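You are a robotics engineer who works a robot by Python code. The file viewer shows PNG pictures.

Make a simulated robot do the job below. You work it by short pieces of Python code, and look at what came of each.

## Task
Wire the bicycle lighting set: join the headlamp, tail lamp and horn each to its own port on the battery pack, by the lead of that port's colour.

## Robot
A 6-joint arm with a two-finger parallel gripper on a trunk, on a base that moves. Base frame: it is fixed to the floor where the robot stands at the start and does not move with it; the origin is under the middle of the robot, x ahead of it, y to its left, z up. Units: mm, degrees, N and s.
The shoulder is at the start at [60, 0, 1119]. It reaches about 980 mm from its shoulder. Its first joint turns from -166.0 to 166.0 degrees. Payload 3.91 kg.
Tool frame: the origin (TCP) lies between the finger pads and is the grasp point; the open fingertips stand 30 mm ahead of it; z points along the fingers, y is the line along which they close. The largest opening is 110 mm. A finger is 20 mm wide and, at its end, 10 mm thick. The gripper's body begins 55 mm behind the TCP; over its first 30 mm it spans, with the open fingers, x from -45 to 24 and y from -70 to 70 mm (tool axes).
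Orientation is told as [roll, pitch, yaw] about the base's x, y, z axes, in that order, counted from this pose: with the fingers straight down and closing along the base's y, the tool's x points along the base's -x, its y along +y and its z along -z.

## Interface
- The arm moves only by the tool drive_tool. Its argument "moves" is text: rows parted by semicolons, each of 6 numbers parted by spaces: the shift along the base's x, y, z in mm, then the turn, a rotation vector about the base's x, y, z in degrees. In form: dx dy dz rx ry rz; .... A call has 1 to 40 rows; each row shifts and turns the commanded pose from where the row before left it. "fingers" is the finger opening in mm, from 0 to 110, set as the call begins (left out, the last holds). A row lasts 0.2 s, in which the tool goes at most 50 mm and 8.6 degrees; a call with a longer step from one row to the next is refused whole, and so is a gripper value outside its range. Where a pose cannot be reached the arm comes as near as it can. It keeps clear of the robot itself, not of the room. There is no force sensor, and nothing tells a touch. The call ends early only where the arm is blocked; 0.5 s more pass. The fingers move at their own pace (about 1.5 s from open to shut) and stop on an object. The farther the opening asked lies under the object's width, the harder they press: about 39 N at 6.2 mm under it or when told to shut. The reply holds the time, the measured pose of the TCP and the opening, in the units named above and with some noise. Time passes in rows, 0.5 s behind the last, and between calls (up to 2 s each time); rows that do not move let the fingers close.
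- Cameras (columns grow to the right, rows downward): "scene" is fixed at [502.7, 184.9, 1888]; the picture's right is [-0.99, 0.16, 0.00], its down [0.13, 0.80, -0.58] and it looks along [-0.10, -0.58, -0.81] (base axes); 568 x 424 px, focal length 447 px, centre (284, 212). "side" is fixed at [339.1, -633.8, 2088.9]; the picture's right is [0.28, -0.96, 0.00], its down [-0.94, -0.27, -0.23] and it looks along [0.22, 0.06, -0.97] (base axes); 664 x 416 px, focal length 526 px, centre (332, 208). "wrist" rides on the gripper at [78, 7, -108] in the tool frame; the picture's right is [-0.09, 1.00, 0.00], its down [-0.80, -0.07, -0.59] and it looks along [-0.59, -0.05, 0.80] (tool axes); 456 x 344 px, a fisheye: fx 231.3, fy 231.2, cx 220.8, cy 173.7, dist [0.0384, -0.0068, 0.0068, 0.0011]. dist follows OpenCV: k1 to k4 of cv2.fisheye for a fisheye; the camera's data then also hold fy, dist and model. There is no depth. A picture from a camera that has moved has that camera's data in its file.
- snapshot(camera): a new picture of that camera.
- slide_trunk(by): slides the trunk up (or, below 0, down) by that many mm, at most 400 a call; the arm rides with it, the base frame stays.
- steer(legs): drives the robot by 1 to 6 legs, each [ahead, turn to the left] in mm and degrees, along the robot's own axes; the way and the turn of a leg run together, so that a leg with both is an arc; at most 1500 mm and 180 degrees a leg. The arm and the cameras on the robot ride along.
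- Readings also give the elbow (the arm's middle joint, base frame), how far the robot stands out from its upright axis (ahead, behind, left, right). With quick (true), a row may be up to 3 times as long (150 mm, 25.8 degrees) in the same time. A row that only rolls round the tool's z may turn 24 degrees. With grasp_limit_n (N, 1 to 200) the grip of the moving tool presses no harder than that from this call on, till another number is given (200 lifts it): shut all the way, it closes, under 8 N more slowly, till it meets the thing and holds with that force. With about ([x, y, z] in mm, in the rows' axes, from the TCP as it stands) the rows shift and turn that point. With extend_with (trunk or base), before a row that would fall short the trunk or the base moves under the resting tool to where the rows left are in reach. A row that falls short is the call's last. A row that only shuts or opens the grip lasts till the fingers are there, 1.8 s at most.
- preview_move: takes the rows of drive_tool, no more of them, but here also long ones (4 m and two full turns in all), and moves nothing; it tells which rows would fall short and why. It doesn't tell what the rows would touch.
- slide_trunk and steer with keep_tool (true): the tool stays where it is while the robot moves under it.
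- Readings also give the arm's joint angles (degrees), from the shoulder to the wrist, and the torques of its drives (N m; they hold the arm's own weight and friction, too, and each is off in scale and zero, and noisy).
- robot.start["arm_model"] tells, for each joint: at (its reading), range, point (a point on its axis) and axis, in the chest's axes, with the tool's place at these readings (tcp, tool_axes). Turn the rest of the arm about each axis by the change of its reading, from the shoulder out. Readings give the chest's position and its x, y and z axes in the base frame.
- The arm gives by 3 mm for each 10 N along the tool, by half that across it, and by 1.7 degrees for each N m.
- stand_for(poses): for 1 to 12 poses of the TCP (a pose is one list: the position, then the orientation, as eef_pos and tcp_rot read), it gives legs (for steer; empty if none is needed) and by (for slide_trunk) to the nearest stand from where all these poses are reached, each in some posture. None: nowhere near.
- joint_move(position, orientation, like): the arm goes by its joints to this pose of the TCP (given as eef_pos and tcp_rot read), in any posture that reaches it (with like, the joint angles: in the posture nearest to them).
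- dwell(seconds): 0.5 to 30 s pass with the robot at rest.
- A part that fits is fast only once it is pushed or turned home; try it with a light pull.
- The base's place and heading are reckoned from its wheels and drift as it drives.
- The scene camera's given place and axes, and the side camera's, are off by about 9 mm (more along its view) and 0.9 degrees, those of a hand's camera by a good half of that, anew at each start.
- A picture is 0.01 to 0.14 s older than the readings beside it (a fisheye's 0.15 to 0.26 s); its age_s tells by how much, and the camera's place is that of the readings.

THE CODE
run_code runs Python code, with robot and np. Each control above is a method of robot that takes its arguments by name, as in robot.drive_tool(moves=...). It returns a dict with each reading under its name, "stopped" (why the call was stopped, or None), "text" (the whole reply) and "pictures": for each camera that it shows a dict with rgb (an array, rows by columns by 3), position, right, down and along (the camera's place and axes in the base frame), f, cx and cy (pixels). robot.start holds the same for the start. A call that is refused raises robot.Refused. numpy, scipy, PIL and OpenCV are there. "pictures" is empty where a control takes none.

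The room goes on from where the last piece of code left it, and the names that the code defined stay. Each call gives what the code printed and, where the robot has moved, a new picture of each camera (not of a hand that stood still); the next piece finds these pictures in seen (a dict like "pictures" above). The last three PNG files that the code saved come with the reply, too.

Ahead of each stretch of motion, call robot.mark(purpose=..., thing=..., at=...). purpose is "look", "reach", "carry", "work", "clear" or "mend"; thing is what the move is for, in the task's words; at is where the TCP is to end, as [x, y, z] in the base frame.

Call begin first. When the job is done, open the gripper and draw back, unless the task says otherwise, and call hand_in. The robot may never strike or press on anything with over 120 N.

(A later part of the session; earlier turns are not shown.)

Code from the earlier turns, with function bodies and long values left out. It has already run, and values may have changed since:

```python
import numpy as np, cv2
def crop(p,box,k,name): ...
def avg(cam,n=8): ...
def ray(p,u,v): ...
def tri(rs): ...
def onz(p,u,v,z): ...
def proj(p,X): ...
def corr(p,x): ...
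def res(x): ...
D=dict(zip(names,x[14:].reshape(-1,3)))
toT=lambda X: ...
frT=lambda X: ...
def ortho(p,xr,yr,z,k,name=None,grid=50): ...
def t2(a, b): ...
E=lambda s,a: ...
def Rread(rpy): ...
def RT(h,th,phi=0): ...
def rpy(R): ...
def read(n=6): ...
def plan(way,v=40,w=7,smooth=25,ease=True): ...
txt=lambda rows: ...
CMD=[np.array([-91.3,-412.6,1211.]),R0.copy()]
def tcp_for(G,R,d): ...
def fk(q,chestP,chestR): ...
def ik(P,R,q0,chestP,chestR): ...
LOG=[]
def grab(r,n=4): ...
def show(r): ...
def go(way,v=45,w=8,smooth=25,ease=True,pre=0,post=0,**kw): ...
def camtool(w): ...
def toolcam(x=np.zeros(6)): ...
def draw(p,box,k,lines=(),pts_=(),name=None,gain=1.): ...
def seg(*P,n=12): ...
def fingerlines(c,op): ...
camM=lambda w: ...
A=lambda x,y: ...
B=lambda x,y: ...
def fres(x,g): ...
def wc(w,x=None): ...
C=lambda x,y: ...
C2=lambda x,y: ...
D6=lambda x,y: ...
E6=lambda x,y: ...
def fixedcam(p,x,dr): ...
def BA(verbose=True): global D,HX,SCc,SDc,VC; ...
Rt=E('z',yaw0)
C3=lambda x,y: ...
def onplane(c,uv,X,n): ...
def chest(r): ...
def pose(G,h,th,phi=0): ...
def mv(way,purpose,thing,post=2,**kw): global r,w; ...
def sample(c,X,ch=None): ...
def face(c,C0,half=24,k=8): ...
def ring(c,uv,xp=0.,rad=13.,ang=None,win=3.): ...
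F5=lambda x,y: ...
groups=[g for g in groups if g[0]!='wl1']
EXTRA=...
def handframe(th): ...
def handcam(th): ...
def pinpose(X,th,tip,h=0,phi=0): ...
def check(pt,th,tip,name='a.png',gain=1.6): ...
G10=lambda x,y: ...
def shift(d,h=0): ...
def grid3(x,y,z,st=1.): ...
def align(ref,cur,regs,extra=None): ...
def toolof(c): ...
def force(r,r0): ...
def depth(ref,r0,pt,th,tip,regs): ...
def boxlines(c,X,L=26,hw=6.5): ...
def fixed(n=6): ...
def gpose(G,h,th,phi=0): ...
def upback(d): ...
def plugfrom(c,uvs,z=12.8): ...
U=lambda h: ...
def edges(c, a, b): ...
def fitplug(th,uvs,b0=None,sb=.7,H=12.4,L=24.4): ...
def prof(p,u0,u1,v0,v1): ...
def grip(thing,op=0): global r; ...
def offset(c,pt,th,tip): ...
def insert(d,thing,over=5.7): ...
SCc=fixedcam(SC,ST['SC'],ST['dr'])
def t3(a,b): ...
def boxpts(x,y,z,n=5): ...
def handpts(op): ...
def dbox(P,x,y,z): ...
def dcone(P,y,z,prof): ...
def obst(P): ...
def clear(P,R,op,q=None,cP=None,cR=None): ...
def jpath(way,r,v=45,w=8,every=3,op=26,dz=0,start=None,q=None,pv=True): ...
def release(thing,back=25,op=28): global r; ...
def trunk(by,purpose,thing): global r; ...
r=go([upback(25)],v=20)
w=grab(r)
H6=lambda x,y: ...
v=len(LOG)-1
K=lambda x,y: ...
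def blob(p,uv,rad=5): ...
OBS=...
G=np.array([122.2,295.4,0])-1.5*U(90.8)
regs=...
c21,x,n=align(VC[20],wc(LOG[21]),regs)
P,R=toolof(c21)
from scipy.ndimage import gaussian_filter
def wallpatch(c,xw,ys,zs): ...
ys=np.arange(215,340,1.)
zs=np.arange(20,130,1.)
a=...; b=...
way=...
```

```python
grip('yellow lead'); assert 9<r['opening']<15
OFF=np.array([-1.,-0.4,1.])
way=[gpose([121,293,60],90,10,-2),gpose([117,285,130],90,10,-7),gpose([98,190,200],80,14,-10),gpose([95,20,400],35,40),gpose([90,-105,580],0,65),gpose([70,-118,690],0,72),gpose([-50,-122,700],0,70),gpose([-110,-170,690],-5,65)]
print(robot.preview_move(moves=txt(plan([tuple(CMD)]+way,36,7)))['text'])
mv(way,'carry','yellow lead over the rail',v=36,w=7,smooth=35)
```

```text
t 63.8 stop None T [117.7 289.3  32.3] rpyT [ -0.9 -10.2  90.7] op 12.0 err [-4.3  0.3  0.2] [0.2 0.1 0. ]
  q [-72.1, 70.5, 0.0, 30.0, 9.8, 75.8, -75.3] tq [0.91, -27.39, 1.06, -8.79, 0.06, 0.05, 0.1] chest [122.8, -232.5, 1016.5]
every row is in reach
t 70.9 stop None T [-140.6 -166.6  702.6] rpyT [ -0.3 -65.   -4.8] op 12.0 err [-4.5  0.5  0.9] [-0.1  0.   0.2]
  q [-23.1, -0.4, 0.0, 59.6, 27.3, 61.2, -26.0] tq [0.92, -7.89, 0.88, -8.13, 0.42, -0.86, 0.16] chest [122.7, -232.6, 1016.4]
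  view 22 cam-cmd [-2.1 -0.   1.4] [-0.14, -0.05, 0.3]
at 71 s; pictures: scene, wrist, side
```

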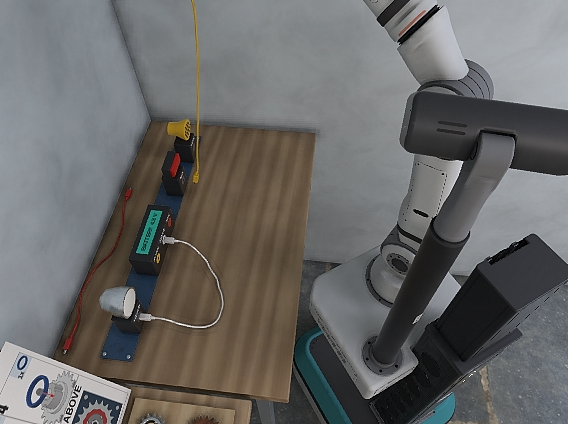

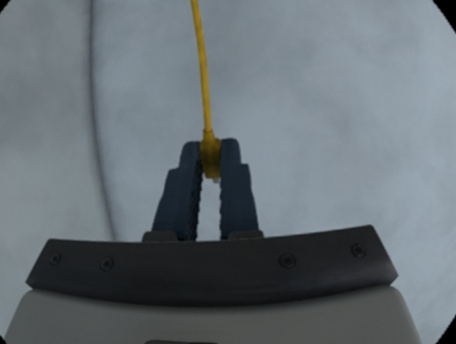

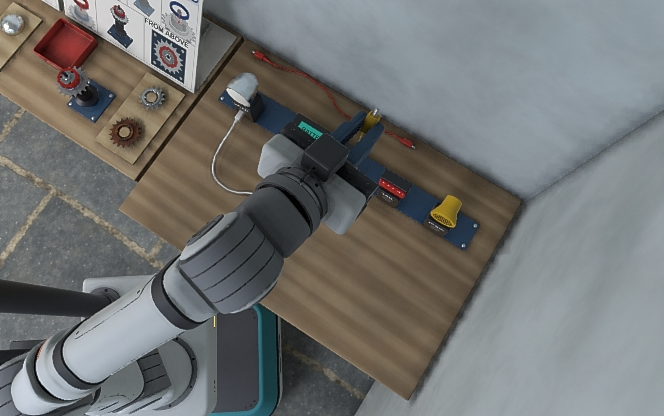

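```python
print([toT(onz(SCc,196,178,850+z)) for z in(80,110,140)])
hc=handcam(10)
tipY=np.array([24.3,0,2.4])
pt=toT(D['port Y'])
way=[gpose([-90,-315,615],-20,62),gpose([-165,-240,490],-20,48),gpose([-195,-115,365],-12,32),gpose([-165,0,235],-5,16),gpose([-100,48,105],0,10),pinpose(pt+[-35,0,6],10,tipY),pinpose(pt+[-15,0,0],10,tipY)]
q=jpath(way,r,v=38,w=7,every=3,op=12)
draw(w,(170,120,250,220),10,name='a.png',gain=1.6)
```

```text
[array([ -49.5, -190. ,   80. ]), array([ -59.9, -165.9,  110. ]), array([ -70.4, -141.8,  140. ])]
0 [-108.6 -172.6  687.5] [-23.0, 0.0, 59.0, 27.0, 61.0, -25.0] 0.0 [(261.8, 'rail', 'rwall'), (289.2, 'rwall')]
3 [ -96.6 -257.7  643.5] [-18.0, 4.0, 62.0, 24.0, 55.0, -25.0] 0.0 [(187.8, 'rail', 'rwall'), (235.3, 'rwall')]
6 [-112.4 -291.1  574.6] [-16.0, 2.0, 73.0, 20.0, 51.0, -23.0] 0.0 [(160.5, 'rail', 'rwall'), (218.7, 'rwall')]
9 [-162.4 -235.2  486.8] [-19.0, -8.0, 92.0, 15.0, 50.0, -20.0] 0.0 [(211.7, 'rail', 'rwall'), (264.8, 'rwall')]
12 [-183.8 -156.   405.2] [-28.0, -12.0, 104.0, 9.0, 52.0, -15.0] 0.0 [(282.3, 'rail', 'rwall'), (322.5, 'rwall')]
15 [-184.4  -78.3  322.9] [-40.0, -11.0, 112.0, 2.0, 52.0, -6.0] 0.0 [(272.0, 'fing', 'tail'), (382.1, 'rwall')]
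18 [-163.9   -6.6  239.1] [-51.0, -2.0, 114.0, -1.0, 51.0, 2.0] 0.0 [(216.3, 'fing', 'batt'), (374.2, 'wall')]
21 [-120.1   32.8  146.3] [-56.0, 11.0, 113.0, -1.0, 44.0, 4.0] 0.0 [(123.7, 'fing', 'batt'), (268.6, 'lamp')]
24 [-61.   52.7  59.6] [-58.0, 26.0, 106.0, -1.0, 38.0, 4.0] 0.0 [(48.1, 'fing', 'batt'), (168.5, 'lamp')]
26 [-41.7  53.4  47.9] [-58.0, 29.0, 103.0, -1.0, 38.0, 4.0] 0.0 [(28.8, 'fing', 'batt'), (152.5, 'lamp')]
every row is in reach
at 74 s; pictures: scene, wrist, side, a.png
```

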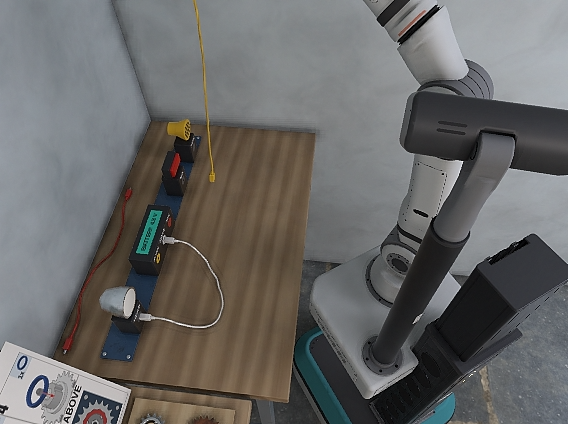

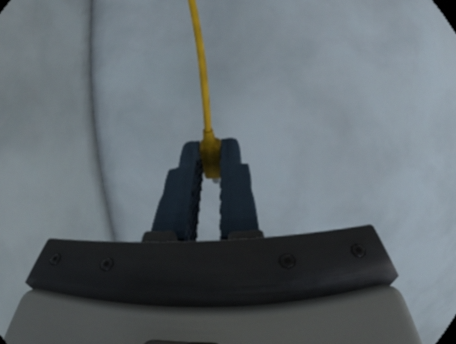

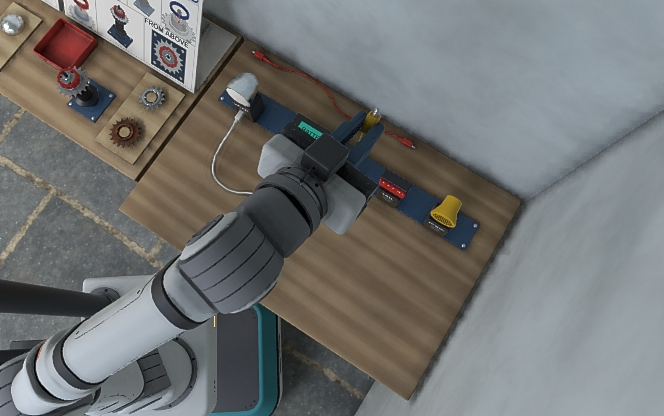

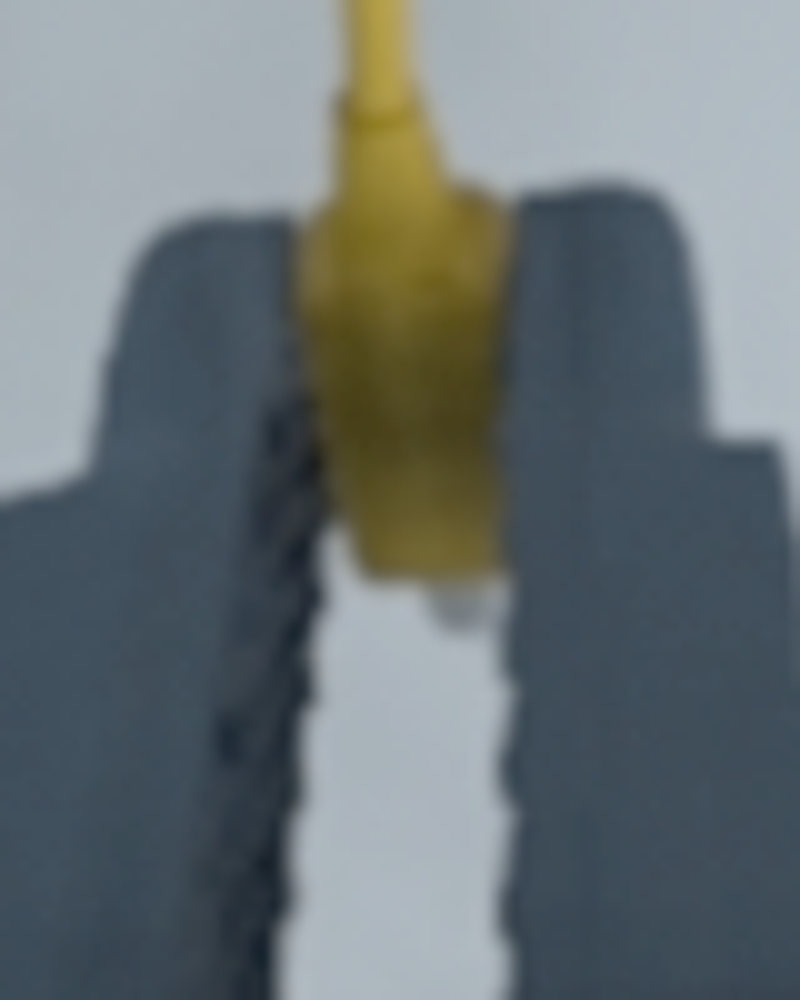

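```python
way[0]=gpose([-85,-320,600],-20,62); way[1]=gpose([-160,-240,480],-20,48)
mv(way,'carry','yellow lead to the battery HORN port',v=32,w=7,smooth=30)
c,T=check(pt,10,tipY,gain=1.3)
```

```text
t 80.7 stop None T [-50.3  54.1  77.9] rpyT [ -0.  -10.2  -0.3] op 12.0 err [-3.4  0.6  0.4] [-0.  -0.2 -0. ]
  q [-57.9, 28.5, 0.0, 103.7, -1.0, 37.6, 4.3] tq [0.54, -17.83, 1.47, -6.73, -0.21, -0.04, 0.13] chest [122.9, -232.6, 1016.4]
  view 23 cam-cmd [-1.2 -0.1  0.9] [-0.01, -0.19, 0.13]
pin tip [-18.5  53.3  51.3] minus port [-15.1   0.3  -0. ]
at 81 s; pictures: scene, wrist, side, a.png
```

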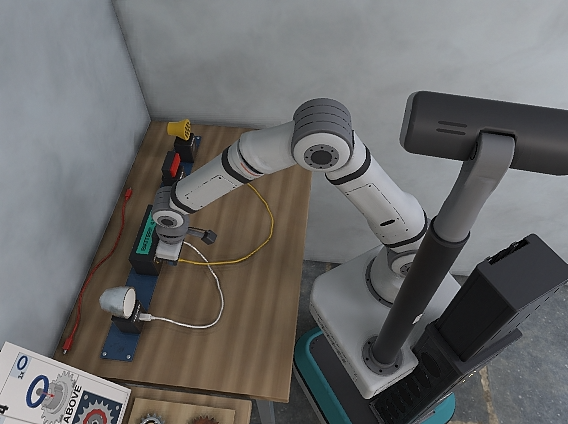

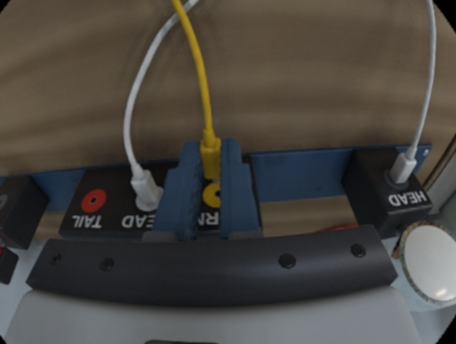

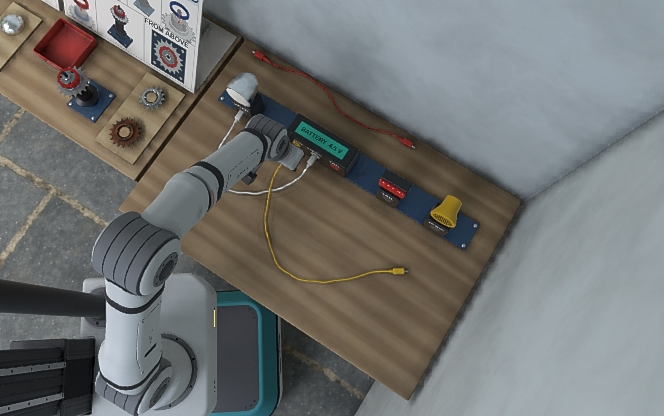

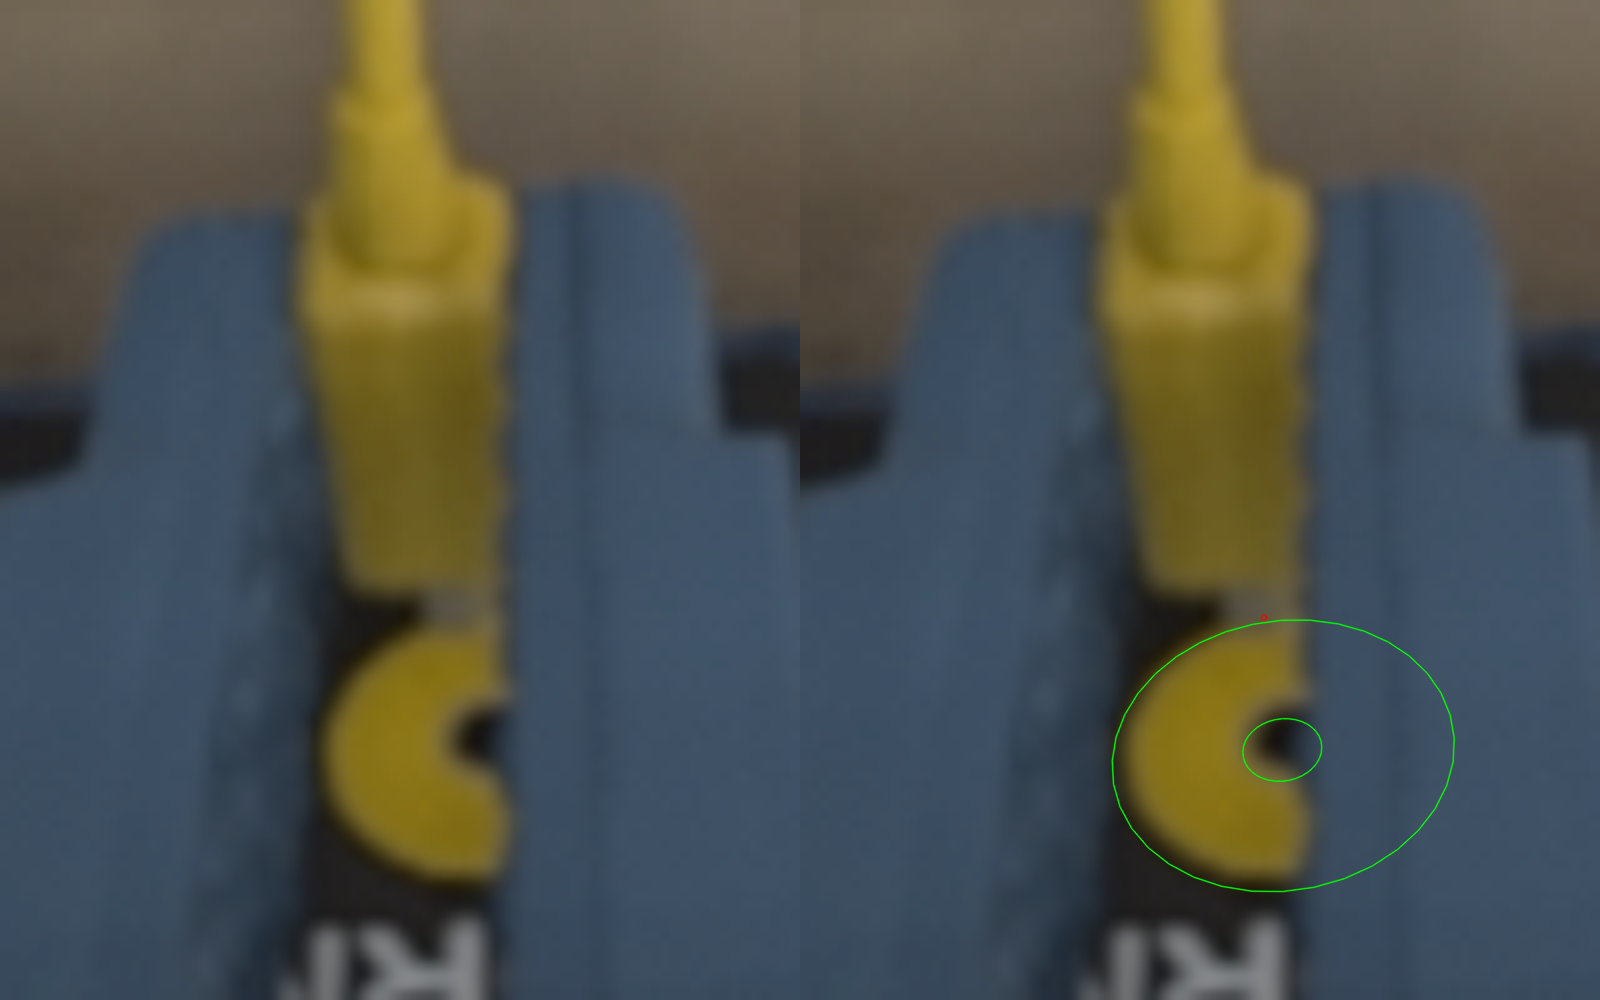

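```python
v=len(LOG)-1; c=wc(w)
tp,p=fitplug(10,[G10(420,182),G10(400,300),G10(430,586)],2.8)
o,d=ray(handcam(10),*G10(457,634)); print('pin end top',[o+d*(z-o[2])/d[2] for z in(4,5,6)])
uv,C0,rad,e=ring(c,proj(c,D['port R'])[0],-3.7,12.6); print(C0,rad,e); OBS.append((v,'port R',uv,.25))
uv,C0,rad,e=ring(c,proj(c,D['port Y'])[0],-3.5,12.6,ang=np.arange(88,235,4),win=2); print(C0,rad,e,uv,G10(483,742)); OBS.append((v,'port Y',uv,.4)); OBS.append((v,'port Y',G10(483,740),.5))
uv,C0,rad,e=ring(c,proj(c,D['headport'])[0],-3,12.6,ang=np.arange(70,200,4),win=2); print(C0,rad,e); OBS.append((v,'headport',uv,.8))
BA(); pt=toT(D['port Y']); print(pt)
print(offset(VC[v],pt,10,tp),offset(VC[v],pt,10,tipY))
```

```text
centre a,b 2.0 2.4 pitch -0.3 tip [25.5  0.   2.3] res [ 1.3 -0.9 -0.6 -0.6]
pin end top [array([24.2, -0.4,  4. ]), array([23.1, -0.3,  5. ]), array([21.9, -0.2,  6. ])]
[ -3.7 -55.4  50.6] 12.62 0.1
[-3.5 53.9 50.4] 12.73 0.09 (np.float64(219.3388841416245), np.float64(193.84744069090812)) (218.3, 194.2)
[ -3.  207.9  50.5] 12.55 0.08
cost 32.28636393173248 {'SC': [4.55, -4.51, -9.34, 0.24, -0.21, -0.16], 'SD': [-2.24, 1.88, 7.5, 0.16, 0.17, 0.44], 'dr': [5.05, -5.78, -0.01], 'H': [-1.27, 6.23, 12.04, 0.33, -0.05, 0.27], 'g': [2.29, 0.06]}
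[[-0.16, -0.47, -0.03, -0.06, 0.05, -0.08], [0.01, 0.11, 0.1, 0.03, -0.02, 0.02], [0.74, -0.22, -0.31, -0.04, -0.0, 0.05], [0.06, 0.27, -0.01, 0.03, 0.01, 0.03], [-0.17, -0.03, -0.19, 0.03, 0.02, -0.03], [0.05, 0.0, -0.22, -0.0, 0.02, 0.02], [0.24, 0.27, -0.13, 0.05, -0.02, 0.03], [-0.28, 0.15, 0.19, 0.03, 0.03, 0.02], [-0.29, -0.24, 0.65, -0.05, -0.03, -0.06]]
[-3.4 53.2 51.1]
[14.   0.4 -0.8] [15.2  0.4 -0.9]
at 81 s; pictures: none, as the robot has not moved
```

```python
tip=np.array([24.2,-0.2,2.6]); d=offset(VC[v],pt,10,tip); print(d); ref=VC[v]; r0=LOG[v]['r']
insert(d,'yellow plug into the battery HORN port',over=6.5)
REG=[grid3(-3.6,(-78,-30),(34,80)),grid3(-3.6,(-25,20),(65,80)),grid3(-3.4,(42,66),(62,79),.6),grid3(-3,(184,231),(62,80)),grid3((-6,4),(95,175),5),grid3((70,82),(95,175),5),grid3(-3.6,(-82,-30),(0,15))]
ex=(slice(184,226),slice(204,218))
depth(ref,r0,pt,10,tip,REG); c,T=check(pt,10,tip,gain=1.3)
```

```text
[15.3  0.6 -1.1]
t 83.0 stop None T [-24.9  54.8  75.9] rpyT [ 0. -9. -0.] op 12.0 err [-11.1   0.7  -0.5] [0.  1.  0.3]
  q [-57.7, 32.4, 0.0, 97.2, -0.7, 41.7, 3.7] tq [1.63, -20.72, 1.25, -14.5, -0.36, -3.38, 0.17] chest [121.5, -232.3, 1017.8]
  view 24 cam-cmd [-8.8  0.4  0.2] [-0.02, 1.05, 0.24]
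  regs 7 tip-port [10.1 -0.1 -1.3] F [14.  -0.5  3.5]
pin tip [ 6.2 54.2 49.1] minus port [ 9.6  1.1 -2.1]
at 83 s; pictures: scene, wrist, side, a.png
```

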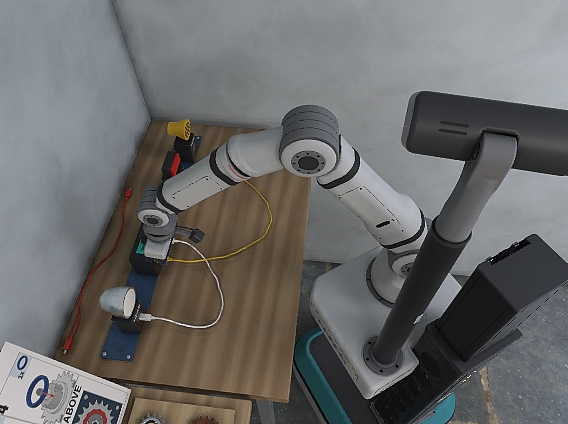

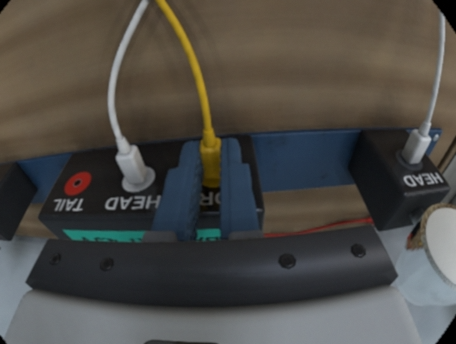

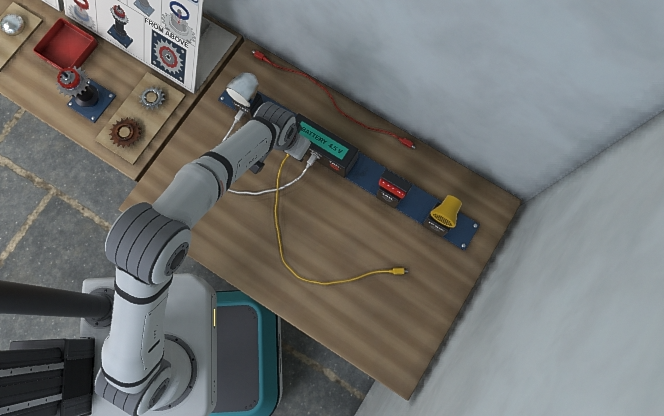

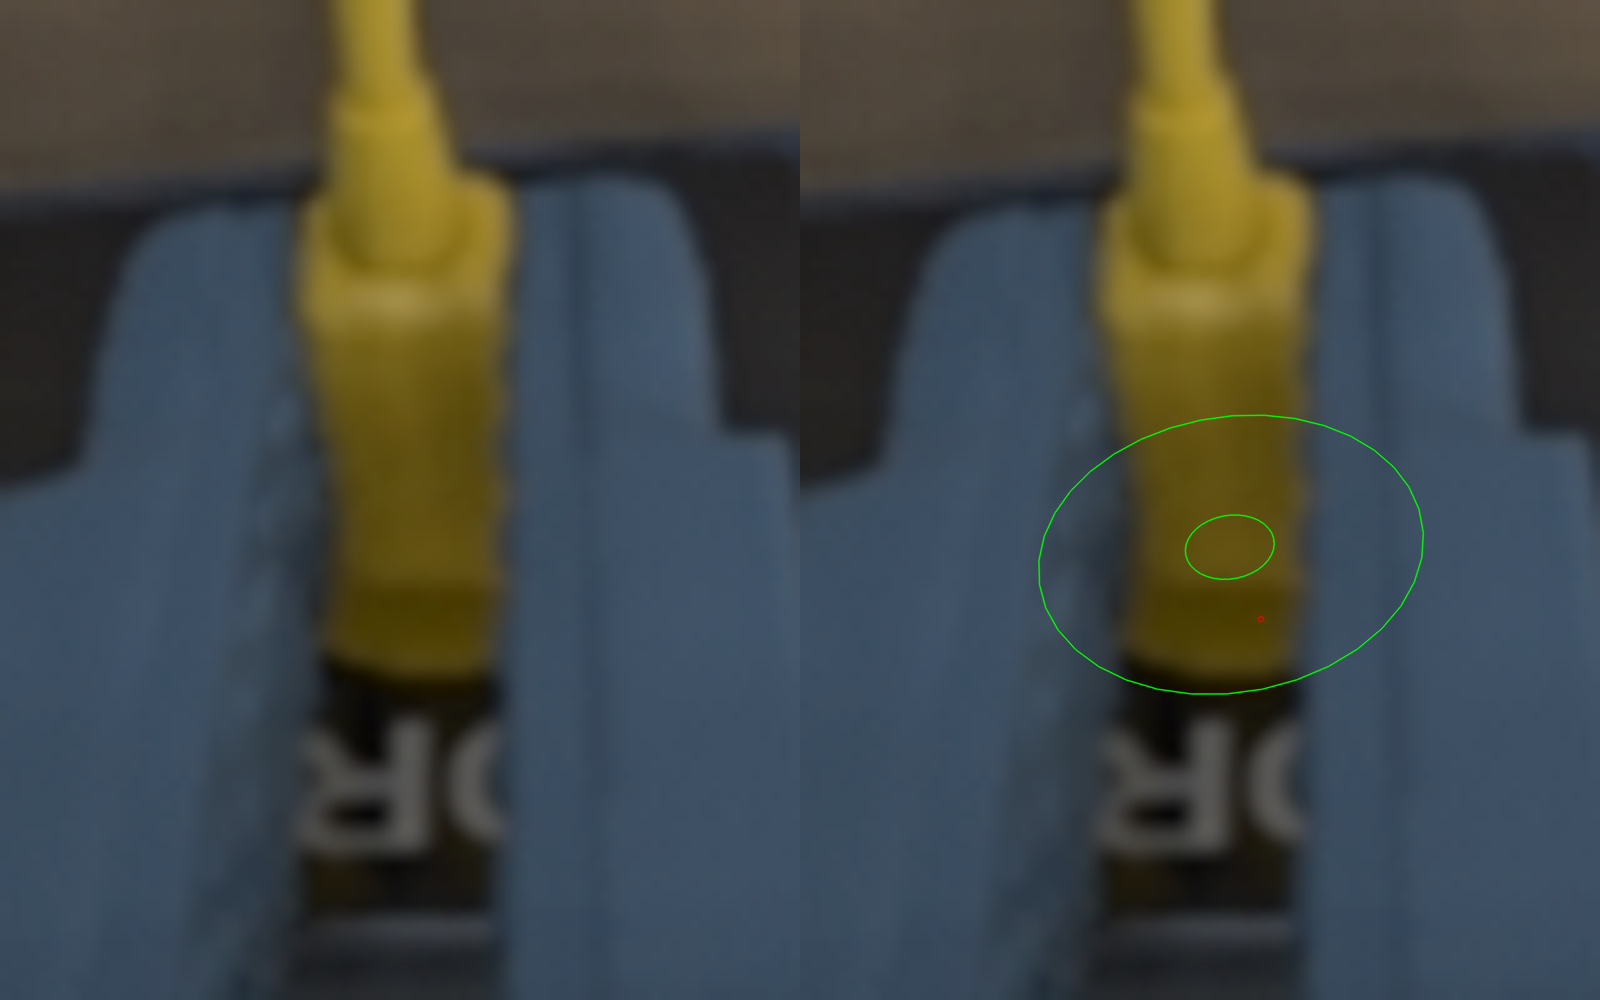

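```python
mv([shift([2.5,0,0.6])],'work','yellow plug into the battery HORN port',v=3,ease=False)
depth(ref,r0,pt,10,tip,REG)
mv([shift([-12.5,0,0])],'work','yellow plug in the battery, light pull',v=6,ease=False)
depth(ref,r0,pt,10,tip,REG); c,T=check(pt,10,tip,gain=1.3)
sc,sd=fixed(); ortho(sd,(-200,-90),(-360,-220),7,7,'b.png',10)
```

```text
t 83.7 stop None T [-24.9  54.8  76. ] rpyT [ 0.1 -8.6 -0.1] op 12.0 err [-13.5   0.8  -1. ] [0.1 1.4 0.2]
  q [-57.7, 32.6, 0.0, 96.8, -0.7, 42.2, 3.7] tq [1.17, -21.11, 1.3, -17.02, -0.39, -4.61, 0.15] chest [120.4, -233.0, 1016.1]
  view 25 cam-cmd [-11.4  -0.7   0.5] [0.03, 1.38, 0.09]
  regs 7 tip-port [10.1 -0.1 -1.3] F [19.3  0.   3.6]
t 84.8 stop None T [-25.1  53.6  75.2] rpyT [  0.1 -10.1   0.1] op 12.0 err [-1.3 -0.5 -1.8] [ 0.1 -0.1  0.4]
  q [-57.7, 31.5, 0.0, 98.7, -0.7, 39.7, 3.7] tq [1.88, -20.44, 0.93, -6.12, -0.22, 1.13, 0.13] chest [123.1, -234.4, 1017.4]
  view 26 cam-cmd [1.4 0.3 0.5] [-0.0, -0.1, 0.23]
  regs 7 tip-port [10.1 -0.1 -1.1] F [-6.  -1.2  5.8]
pin tip [ 7.  54.1 50.6] minus port [10.4  0.9 -0.6]
at 85 s; pictures: scene, wrist, side, a.png, b.png
```

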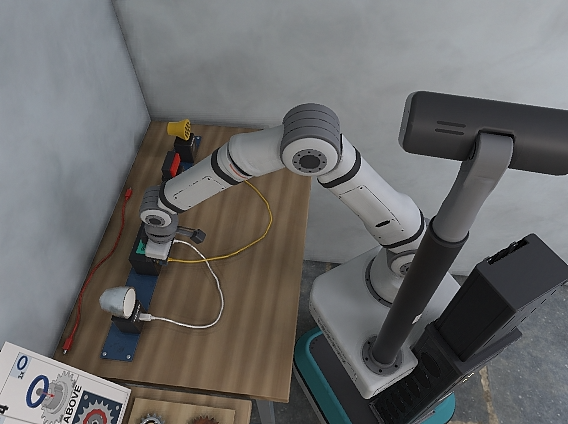

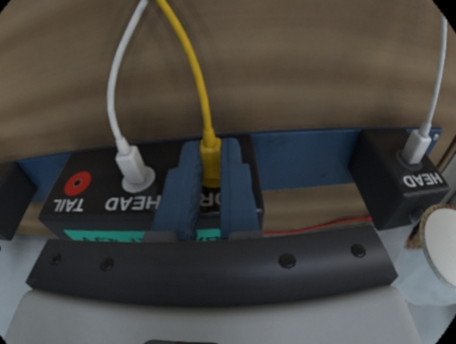

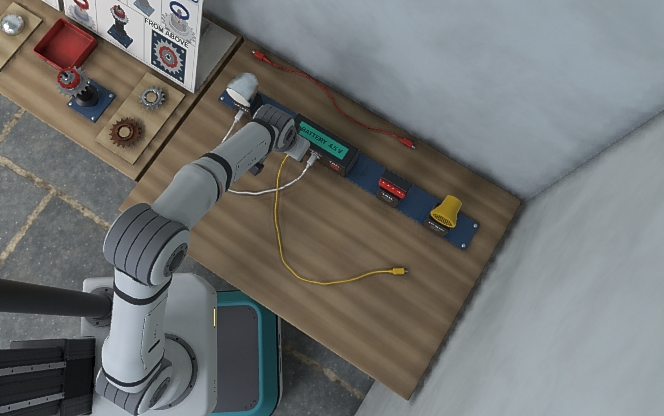

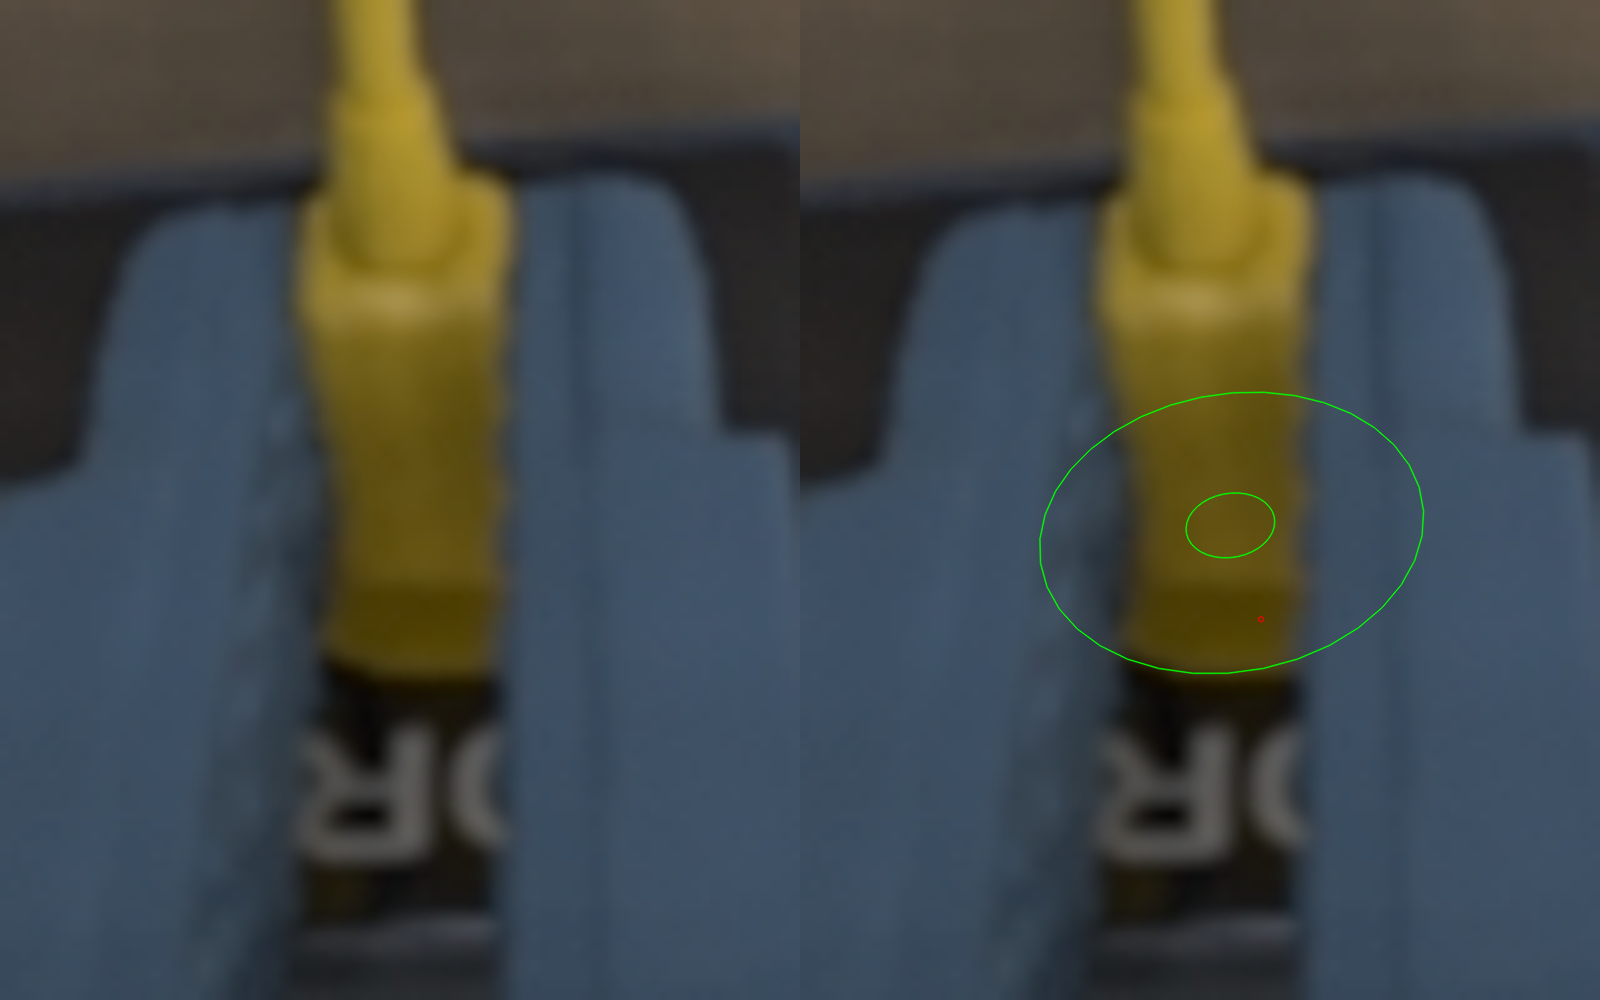

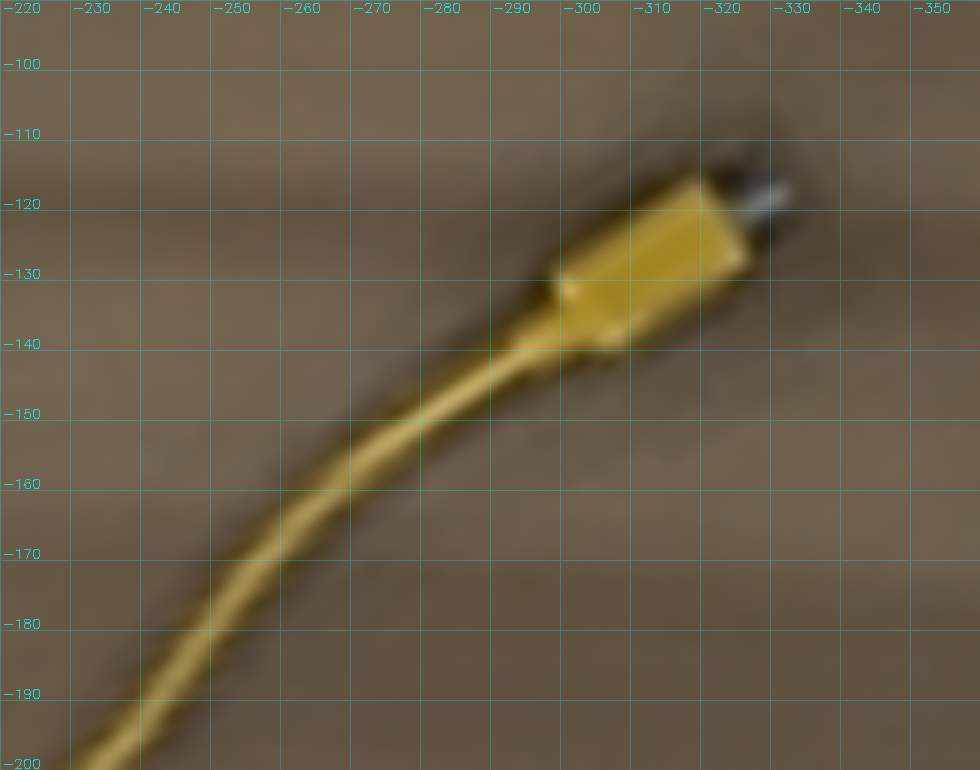

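```python
way=[upback(55),gpose([-95,-130,110],-30,16),gpose(np.array([-128,-312,36])-4*U(-57),-57,25)]
q=jpath(way,r,op=30,every=2)
st=gpose([-128,-312,5.5],-57,25)
q=jpath([(st[0]+[0,0,35],st[1]),gpose([-95,-325,58],-20,25),gpose([-65,-332,52],0,25),gpose([-42,-332,50],0,25),gpose([-12,-332,50],0,25)],r,start=st,q=q,op=12,every=1)
```

```text
0 [-19.3  54.   51. ] [-58.0, 31.0, 98.0, -1.0, 40.0, 4.0] 0.0 [(6.3, 'fing', 'batt'), (146.9, 'lamp')]
1 [-23.6  52.6  72.6] [-58.0, 29.0, 98.0, -1.0, 43.0, 4.0] 0.0 [(10.5, 'fing', 'batt'), (163.9, 'lamp')]
2 [-33.4  36.8  97.1] [-56.0, 26.0, 99.0, -1.0, 44.0, 6.0] 0.0 [(23.1, 'fing', 'batt'), (193.2, 'lamp')]
4 [-61.9 -40.8 105.4] [-49.0, 21.0, 106.0, -4.0, 40.0, 13.0] 0.0 [(47.8, 'fing', 'batt'), (223.6, 'tail')]
6 [ -90.5 -123.4  105.5] [-41.0, 19.0, 110.0, -7.0, 36.0, 21.0] 0.0 [(74.0, 'fing', 'batt'), (210.6, 'tail')]
8 [-108.4 -204.5   77.9] [-33.0, 21.0, 112.0, -15.0, 29.0, 32.0] 0.0 [(79.2, 'rail', 'tail'), (188.4, 'tail')]
10 [-124.  -283.1   45.4] [-26.0, 26.0, 112.0, -27.0, 23.0, 48.0] 0.0 [(81.4, 'rail', 'tail'), (172.5, 'tail')]
12 [-129.2 -308.2   35. ] [-24.0, 28.0, 111.0, -32.0, 21.0, 55.0] 0.0 [(90.0, 'rail', 'tail'), (168.2, 'tail')]
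every row is in reach
0 [-127.  -311.6    8.4] [-24.0, 31.0, 111.0, -36.0, 19.0, 60.0] 0.0 [(89.1, 'rail', 'tail'), (153.0, 'tail')]
1 [-125.8 -312.1   27. ] [-24.0, 29.0, 110.0, -32.0, 20.0, 53.0] 0.0 [(88.7, 'rail', 'tail'), (162.6, 'tail')]
2 [-120.8 -314.2   41.8] [-23.0, 28.0, 110.0, -24.0, 20.0, 40.0] 0.0 [(87.6, 'rail', 'tail'), (172.7, 'tail')]
3 [-113.7 -317.    46.3] [-22.0, 28.0, 109.0, -13.0, 19.0, 21.0] 0.0 [(86.7, 'rail', 'tail'), (177.8, 'tail')]
4 [-106.7 -319.8   50. ] [-20.0, 28.0, 107.0, -1.0, 19.0, 2.0] 0.0 [(87.0, 'rail', 'tail'), (178.3, 'rwall')]
5 [ -99.7 -322.4   53.7] [-19.0, 29.0, 106.0, 10.0, 21.0, -17.0] 0.0 [(81.4, 'fing', 'hornpost'), (164.0, 'rwall')]
6 [ -91.5 -325.    55.6] [-18.0, 30.0, 103.0, 18.0, 24.0, -33.0] 0.0 [(74.6, 'fing', 'hornpost'), (148.8, 'rwall')]
7 [ -80.5 -327.7   54.3] [-17.0, 32.0, 100.0, 24.0, 27.0, -46.0] 0.0 [(65.4, 'fing', 'hornpost'), (132.9, 'rwall')]
8 [ -66.  -330.2   51.9] [-17.0, 34.0, 96.0, 27.0, 31.0, -55.0] 0.0 [(52.8, 'fing', 'hornpost'), (118.0, 'rwall')]
9 [ -38.3 -331.5   49.7] [-18.0, 38.0, 90.0, 26.0, 34.0, -56.0] 0.0 [(26.0, 'fing', 'hornpost'), (110.7, 'rwall')]
10 [ -14.9 -331.6   49. ] [-19.0, 40.0, 86.0, 25.0, 36.0, -53.0] 0.0 [(2.8, 'fing', 'hornpost'), (109.9, 'rwall')]
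11 [ -11.  -331.6   49. ] [-19.0, 40.0, 85.0, 25.0, 36.0, -53.0] 0.0 [(-1.1, 'fing', 'hornpost'), (107.2, 'horn')]
at 85 s; pictures: scene, wrist, side
```

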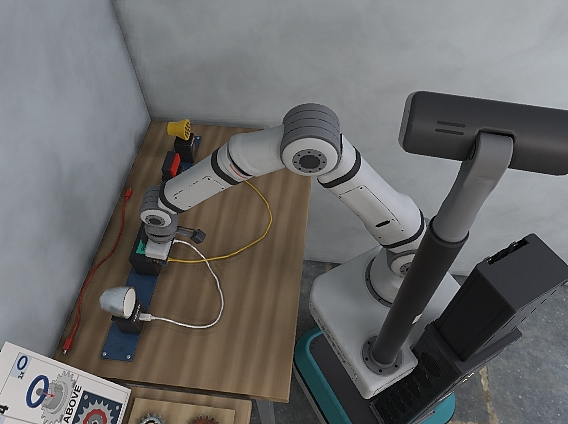

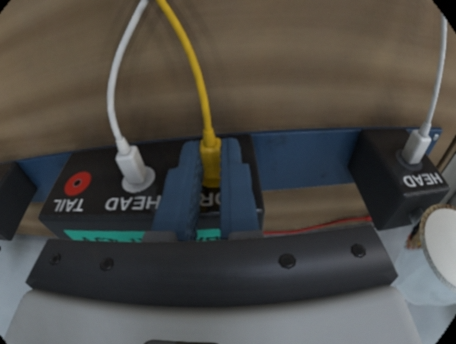

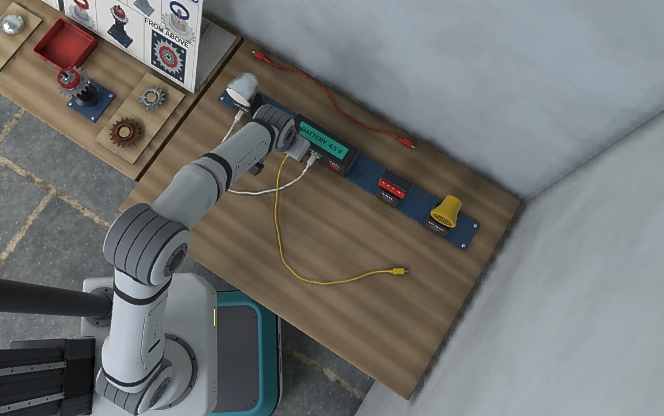

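```python
def letgo(thing,op=30):
    global r
    robot.mark(purpose='clear',thing=thing,at=[float(x) for x in CMD[0]]); r=robot.drive_tool(moves='0 0 0 0 0 0',fingers=op); show(r)
letgo('yellow plug in the battery')
mv(way,'reach','other plug of the yellow lead',v=42)
draw(w,(150,60,280,180),8,name='a.png',gain=1.2); draw(w,(260,100,456,260),6,name='b.png',gain=1.4)
```

```text
t 85.6 stop None T [-28.5  54.2  77.7] rpyT [  0.1 -10.1  -0. ] op 29.7 err [-4.7  0.1  0.7] [ 0.1 -0.1  0.3]
  q [-57.6, 31.2, 0.0, 99.0, -0.7, 39.7, 3.6] tq [1.14, -18.16, 1.35, -7.42, -0.21, -0.06, 0.16] chest [123.0, -234.2, 1016.8]
t 89.3 stop None T [-140.  -296.5   64.3] rpyT [  0.1 -24.8 -56.8] op 29.7 err [-4.   1.1  2.1] [0.2 0.  0.5]
  q [-24.0, 27.5, 0.0, 111.4, -30.5, 21.3, 52.9] tq [0.61, -16.6, 1.21, -7.0, -0.41, -0.4, 0.19] chest [123.1, -234.4, 1016.7]
  view 27 cam-cmd [-2.4 -0.2  1.6] [0.16, 0.11, 0.52]
at 89 s; pictures: scene, wrist, side, a.png, b.png
```

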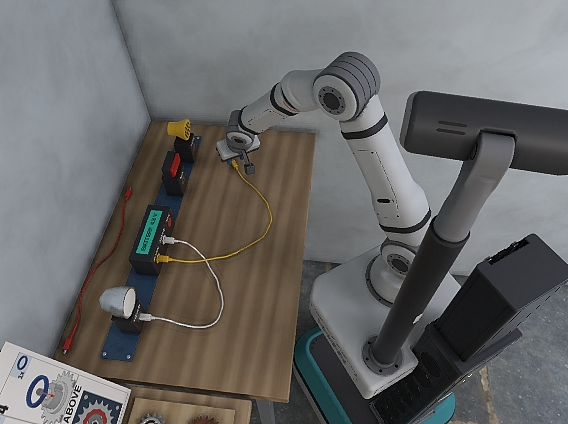

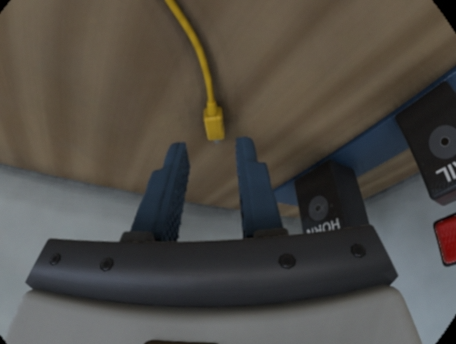

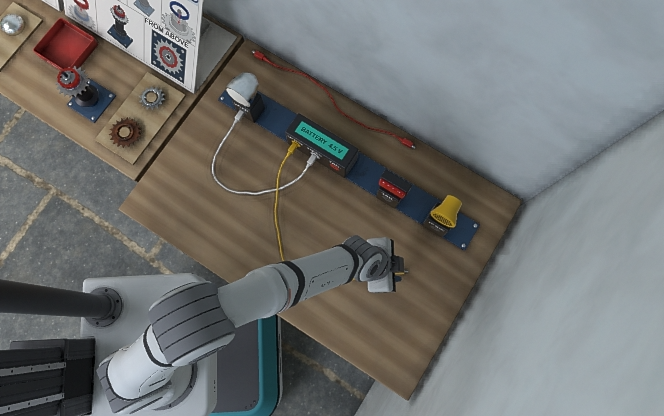

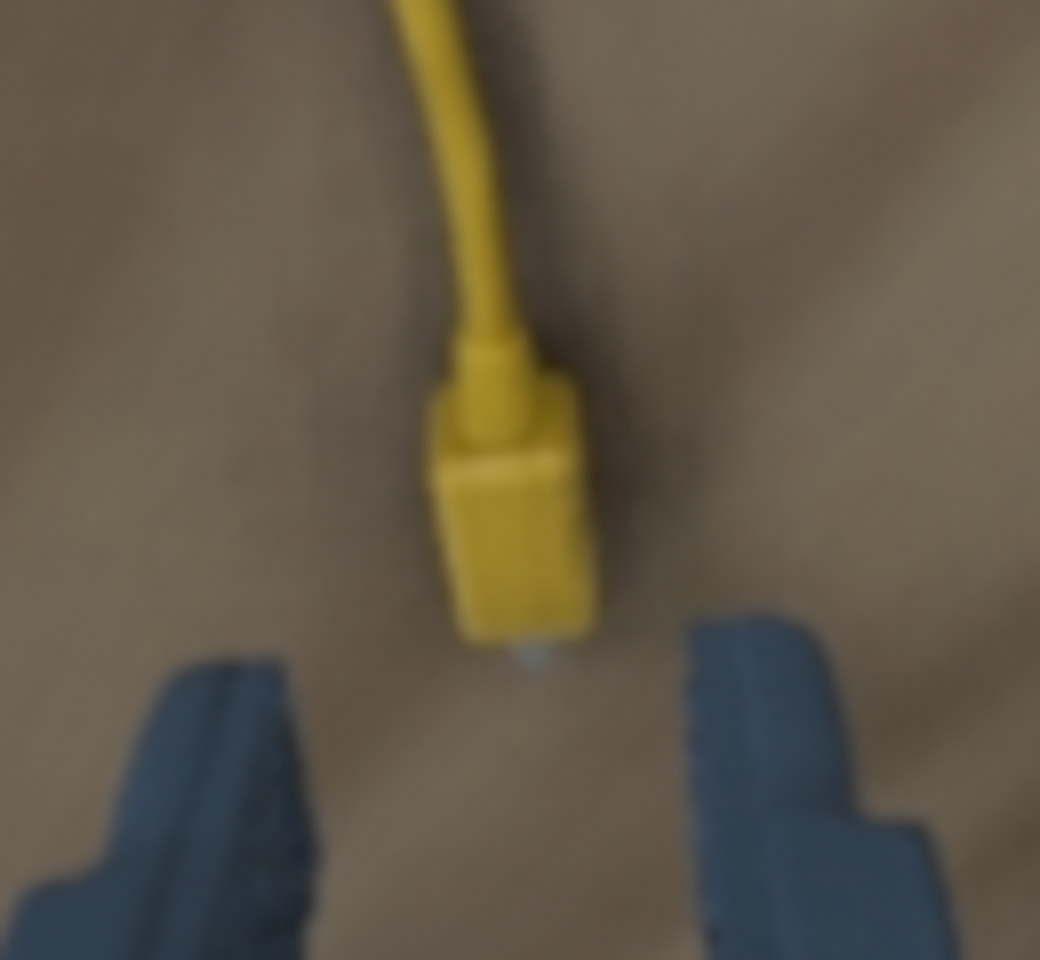

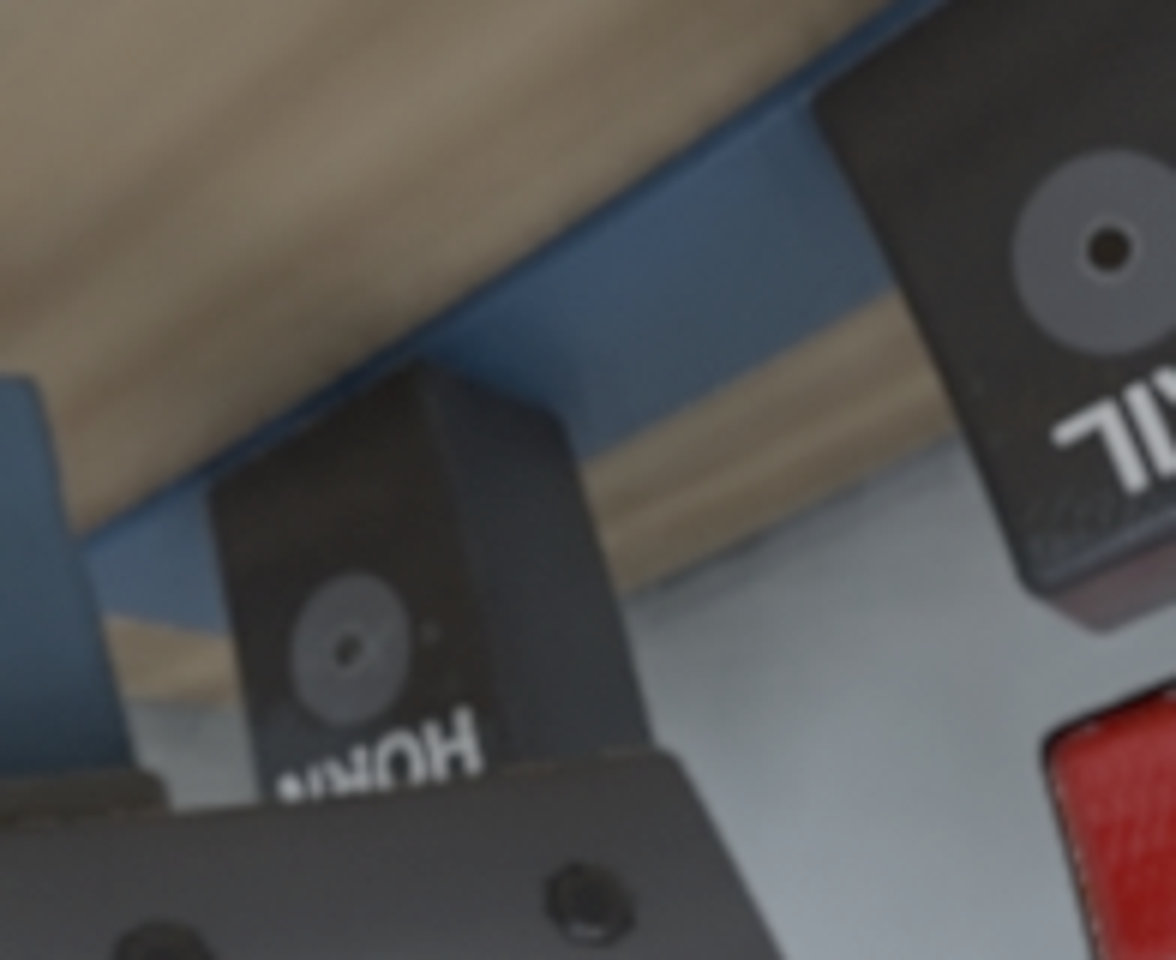

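```python
v=len(LOG)-1; c=wc(w); K=lambda x,y:(150+x/8,60+y/8); L6=lambda x,y:(260+x/6,100+y/6)
uv,C0,rad,e=ring(c,L6(350,650),-4,12.6); print(C0,rad,e); OBS.append((v,'hornport',uv,.3))
OBS.append((v,'tailport',L6(1109,249),.3))
uv,C0,rad,e=ring(wc(LOG[13]),(345,215),-4,12.6); print(C0,rad,e); OBS.append((13,'hornport',uv,.5))
EXTRA[-1]=lambda D:[np.cross((D['headport']-D['hornport'])[:2],(D[k]-D['hornport'])[:2])/540/.3 for k in('port Y','port W','port R','tailport')]
BA()
for k in('headport','port Y','port W','port R','tailport','hornport'): print(k,toT(D[k]),end='; ')
print()
C0,h=plugfrom(VC[v],[K(432,472),K(575,460),K(462,646),K(592,634)])
P,R=toolof(VC[v]); OFF=(P-CMD[0])@Rt; print('OFF',OFF); OFF=(OFF+np.array([-1.2,-.3,1.]))/2; YO=.4
G=C0-2*U(h); G[2]=5.3
mv([gpose(G+[0,0,14],h,25),gpose(G,h,25)],'reach','other plug of the yellow lead',v=16)
print(force(r,LOG[v]['r']))
draw(w,(170,120,250,220),10,name='a.png',gain=1.3)
```

```text
[  -4.  -332.    48.7] 12.52 0.1
[  -4.  -330.9   51.8] 12.66 0.26
cost 35.86402497683534 {'SC': [4.43, -4.37, -9.63, 0.25, -0.21, -0.16], 'SD': [-2.12, 1.25, 6.64, 0.21, 0.17, 0.45], 'dr': [5.07, -6.96, 0.06], 'H': [-1.42, 6.23, 11.98, 0.3, 0.02, 0.3], 'g': [2.24, 0.06]}
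[[-0.14, -0.43, 0.02, -0.04, 0.03, -0.07], [0.0, 0.12, 0.14, 0.04, -0.03, 0.02], [0.78, -0.19, -0.41, -0.04, 0.01, 0.06], [0.12, 0.33, -0.13, 0.04, 0.02, 0.04], [-0.36, -0.08, -0.57, 0.09, 0.05, -0.05], [-0.09, 0.0, -0.4, 0.03, 0.04, -0.01], [0.23, 0.17, -0.14, 0.03, -0.01, 0.03], [-0.27, 0.13, 0.16, 0.03, 0.03, 0.02], [-0.28, -0.23, 0.51, -0.05, -0.02, -0.06], [0.2, 0.05, 1.01, -0.05, -0.11, 0.01]]
  resid ('SD', 'hornport') [-0.5 -1.2]
headport [ -2.6 207.9  50.7]; port Y [-3.2 53.2 50.7]; port W [-3.3 -1.8 50.8]; port R [ -3.4 -56.7  50.7]; tailport [  -3.8 -201.8   50.6]; hornport [  -4.3 -331.5   50.4]; 
centre [-126.7 -312.7   12.8] heading -58.1 len 24.7 w 12.2 12.5
OFF [-2.1 -0.1  2.7]
t 90.8 stop None T [-137.4 -300.4   31.3] rpyT [ -0.1 -24.7 -58.2] op 29.6 err [-4.7 -0.4  0.7] [0.2 0.2 0.3]
  q [-24.1, 31.4, 0.0, 111.2, -37.0, 18.8, 61.0] tq [0.93, -17.75, 0.99, -5.92, -0.21, -0.18, 0.1] chest [123.1, -234.3, 1016.8]
  view 28 cam-cmd [-3.2 -0.1  2.3] [0.26, 0.23, 0.31]
[-1.6  1.7  1. ]
at 91 s; pictures: scene, wrist, side, a.png
```

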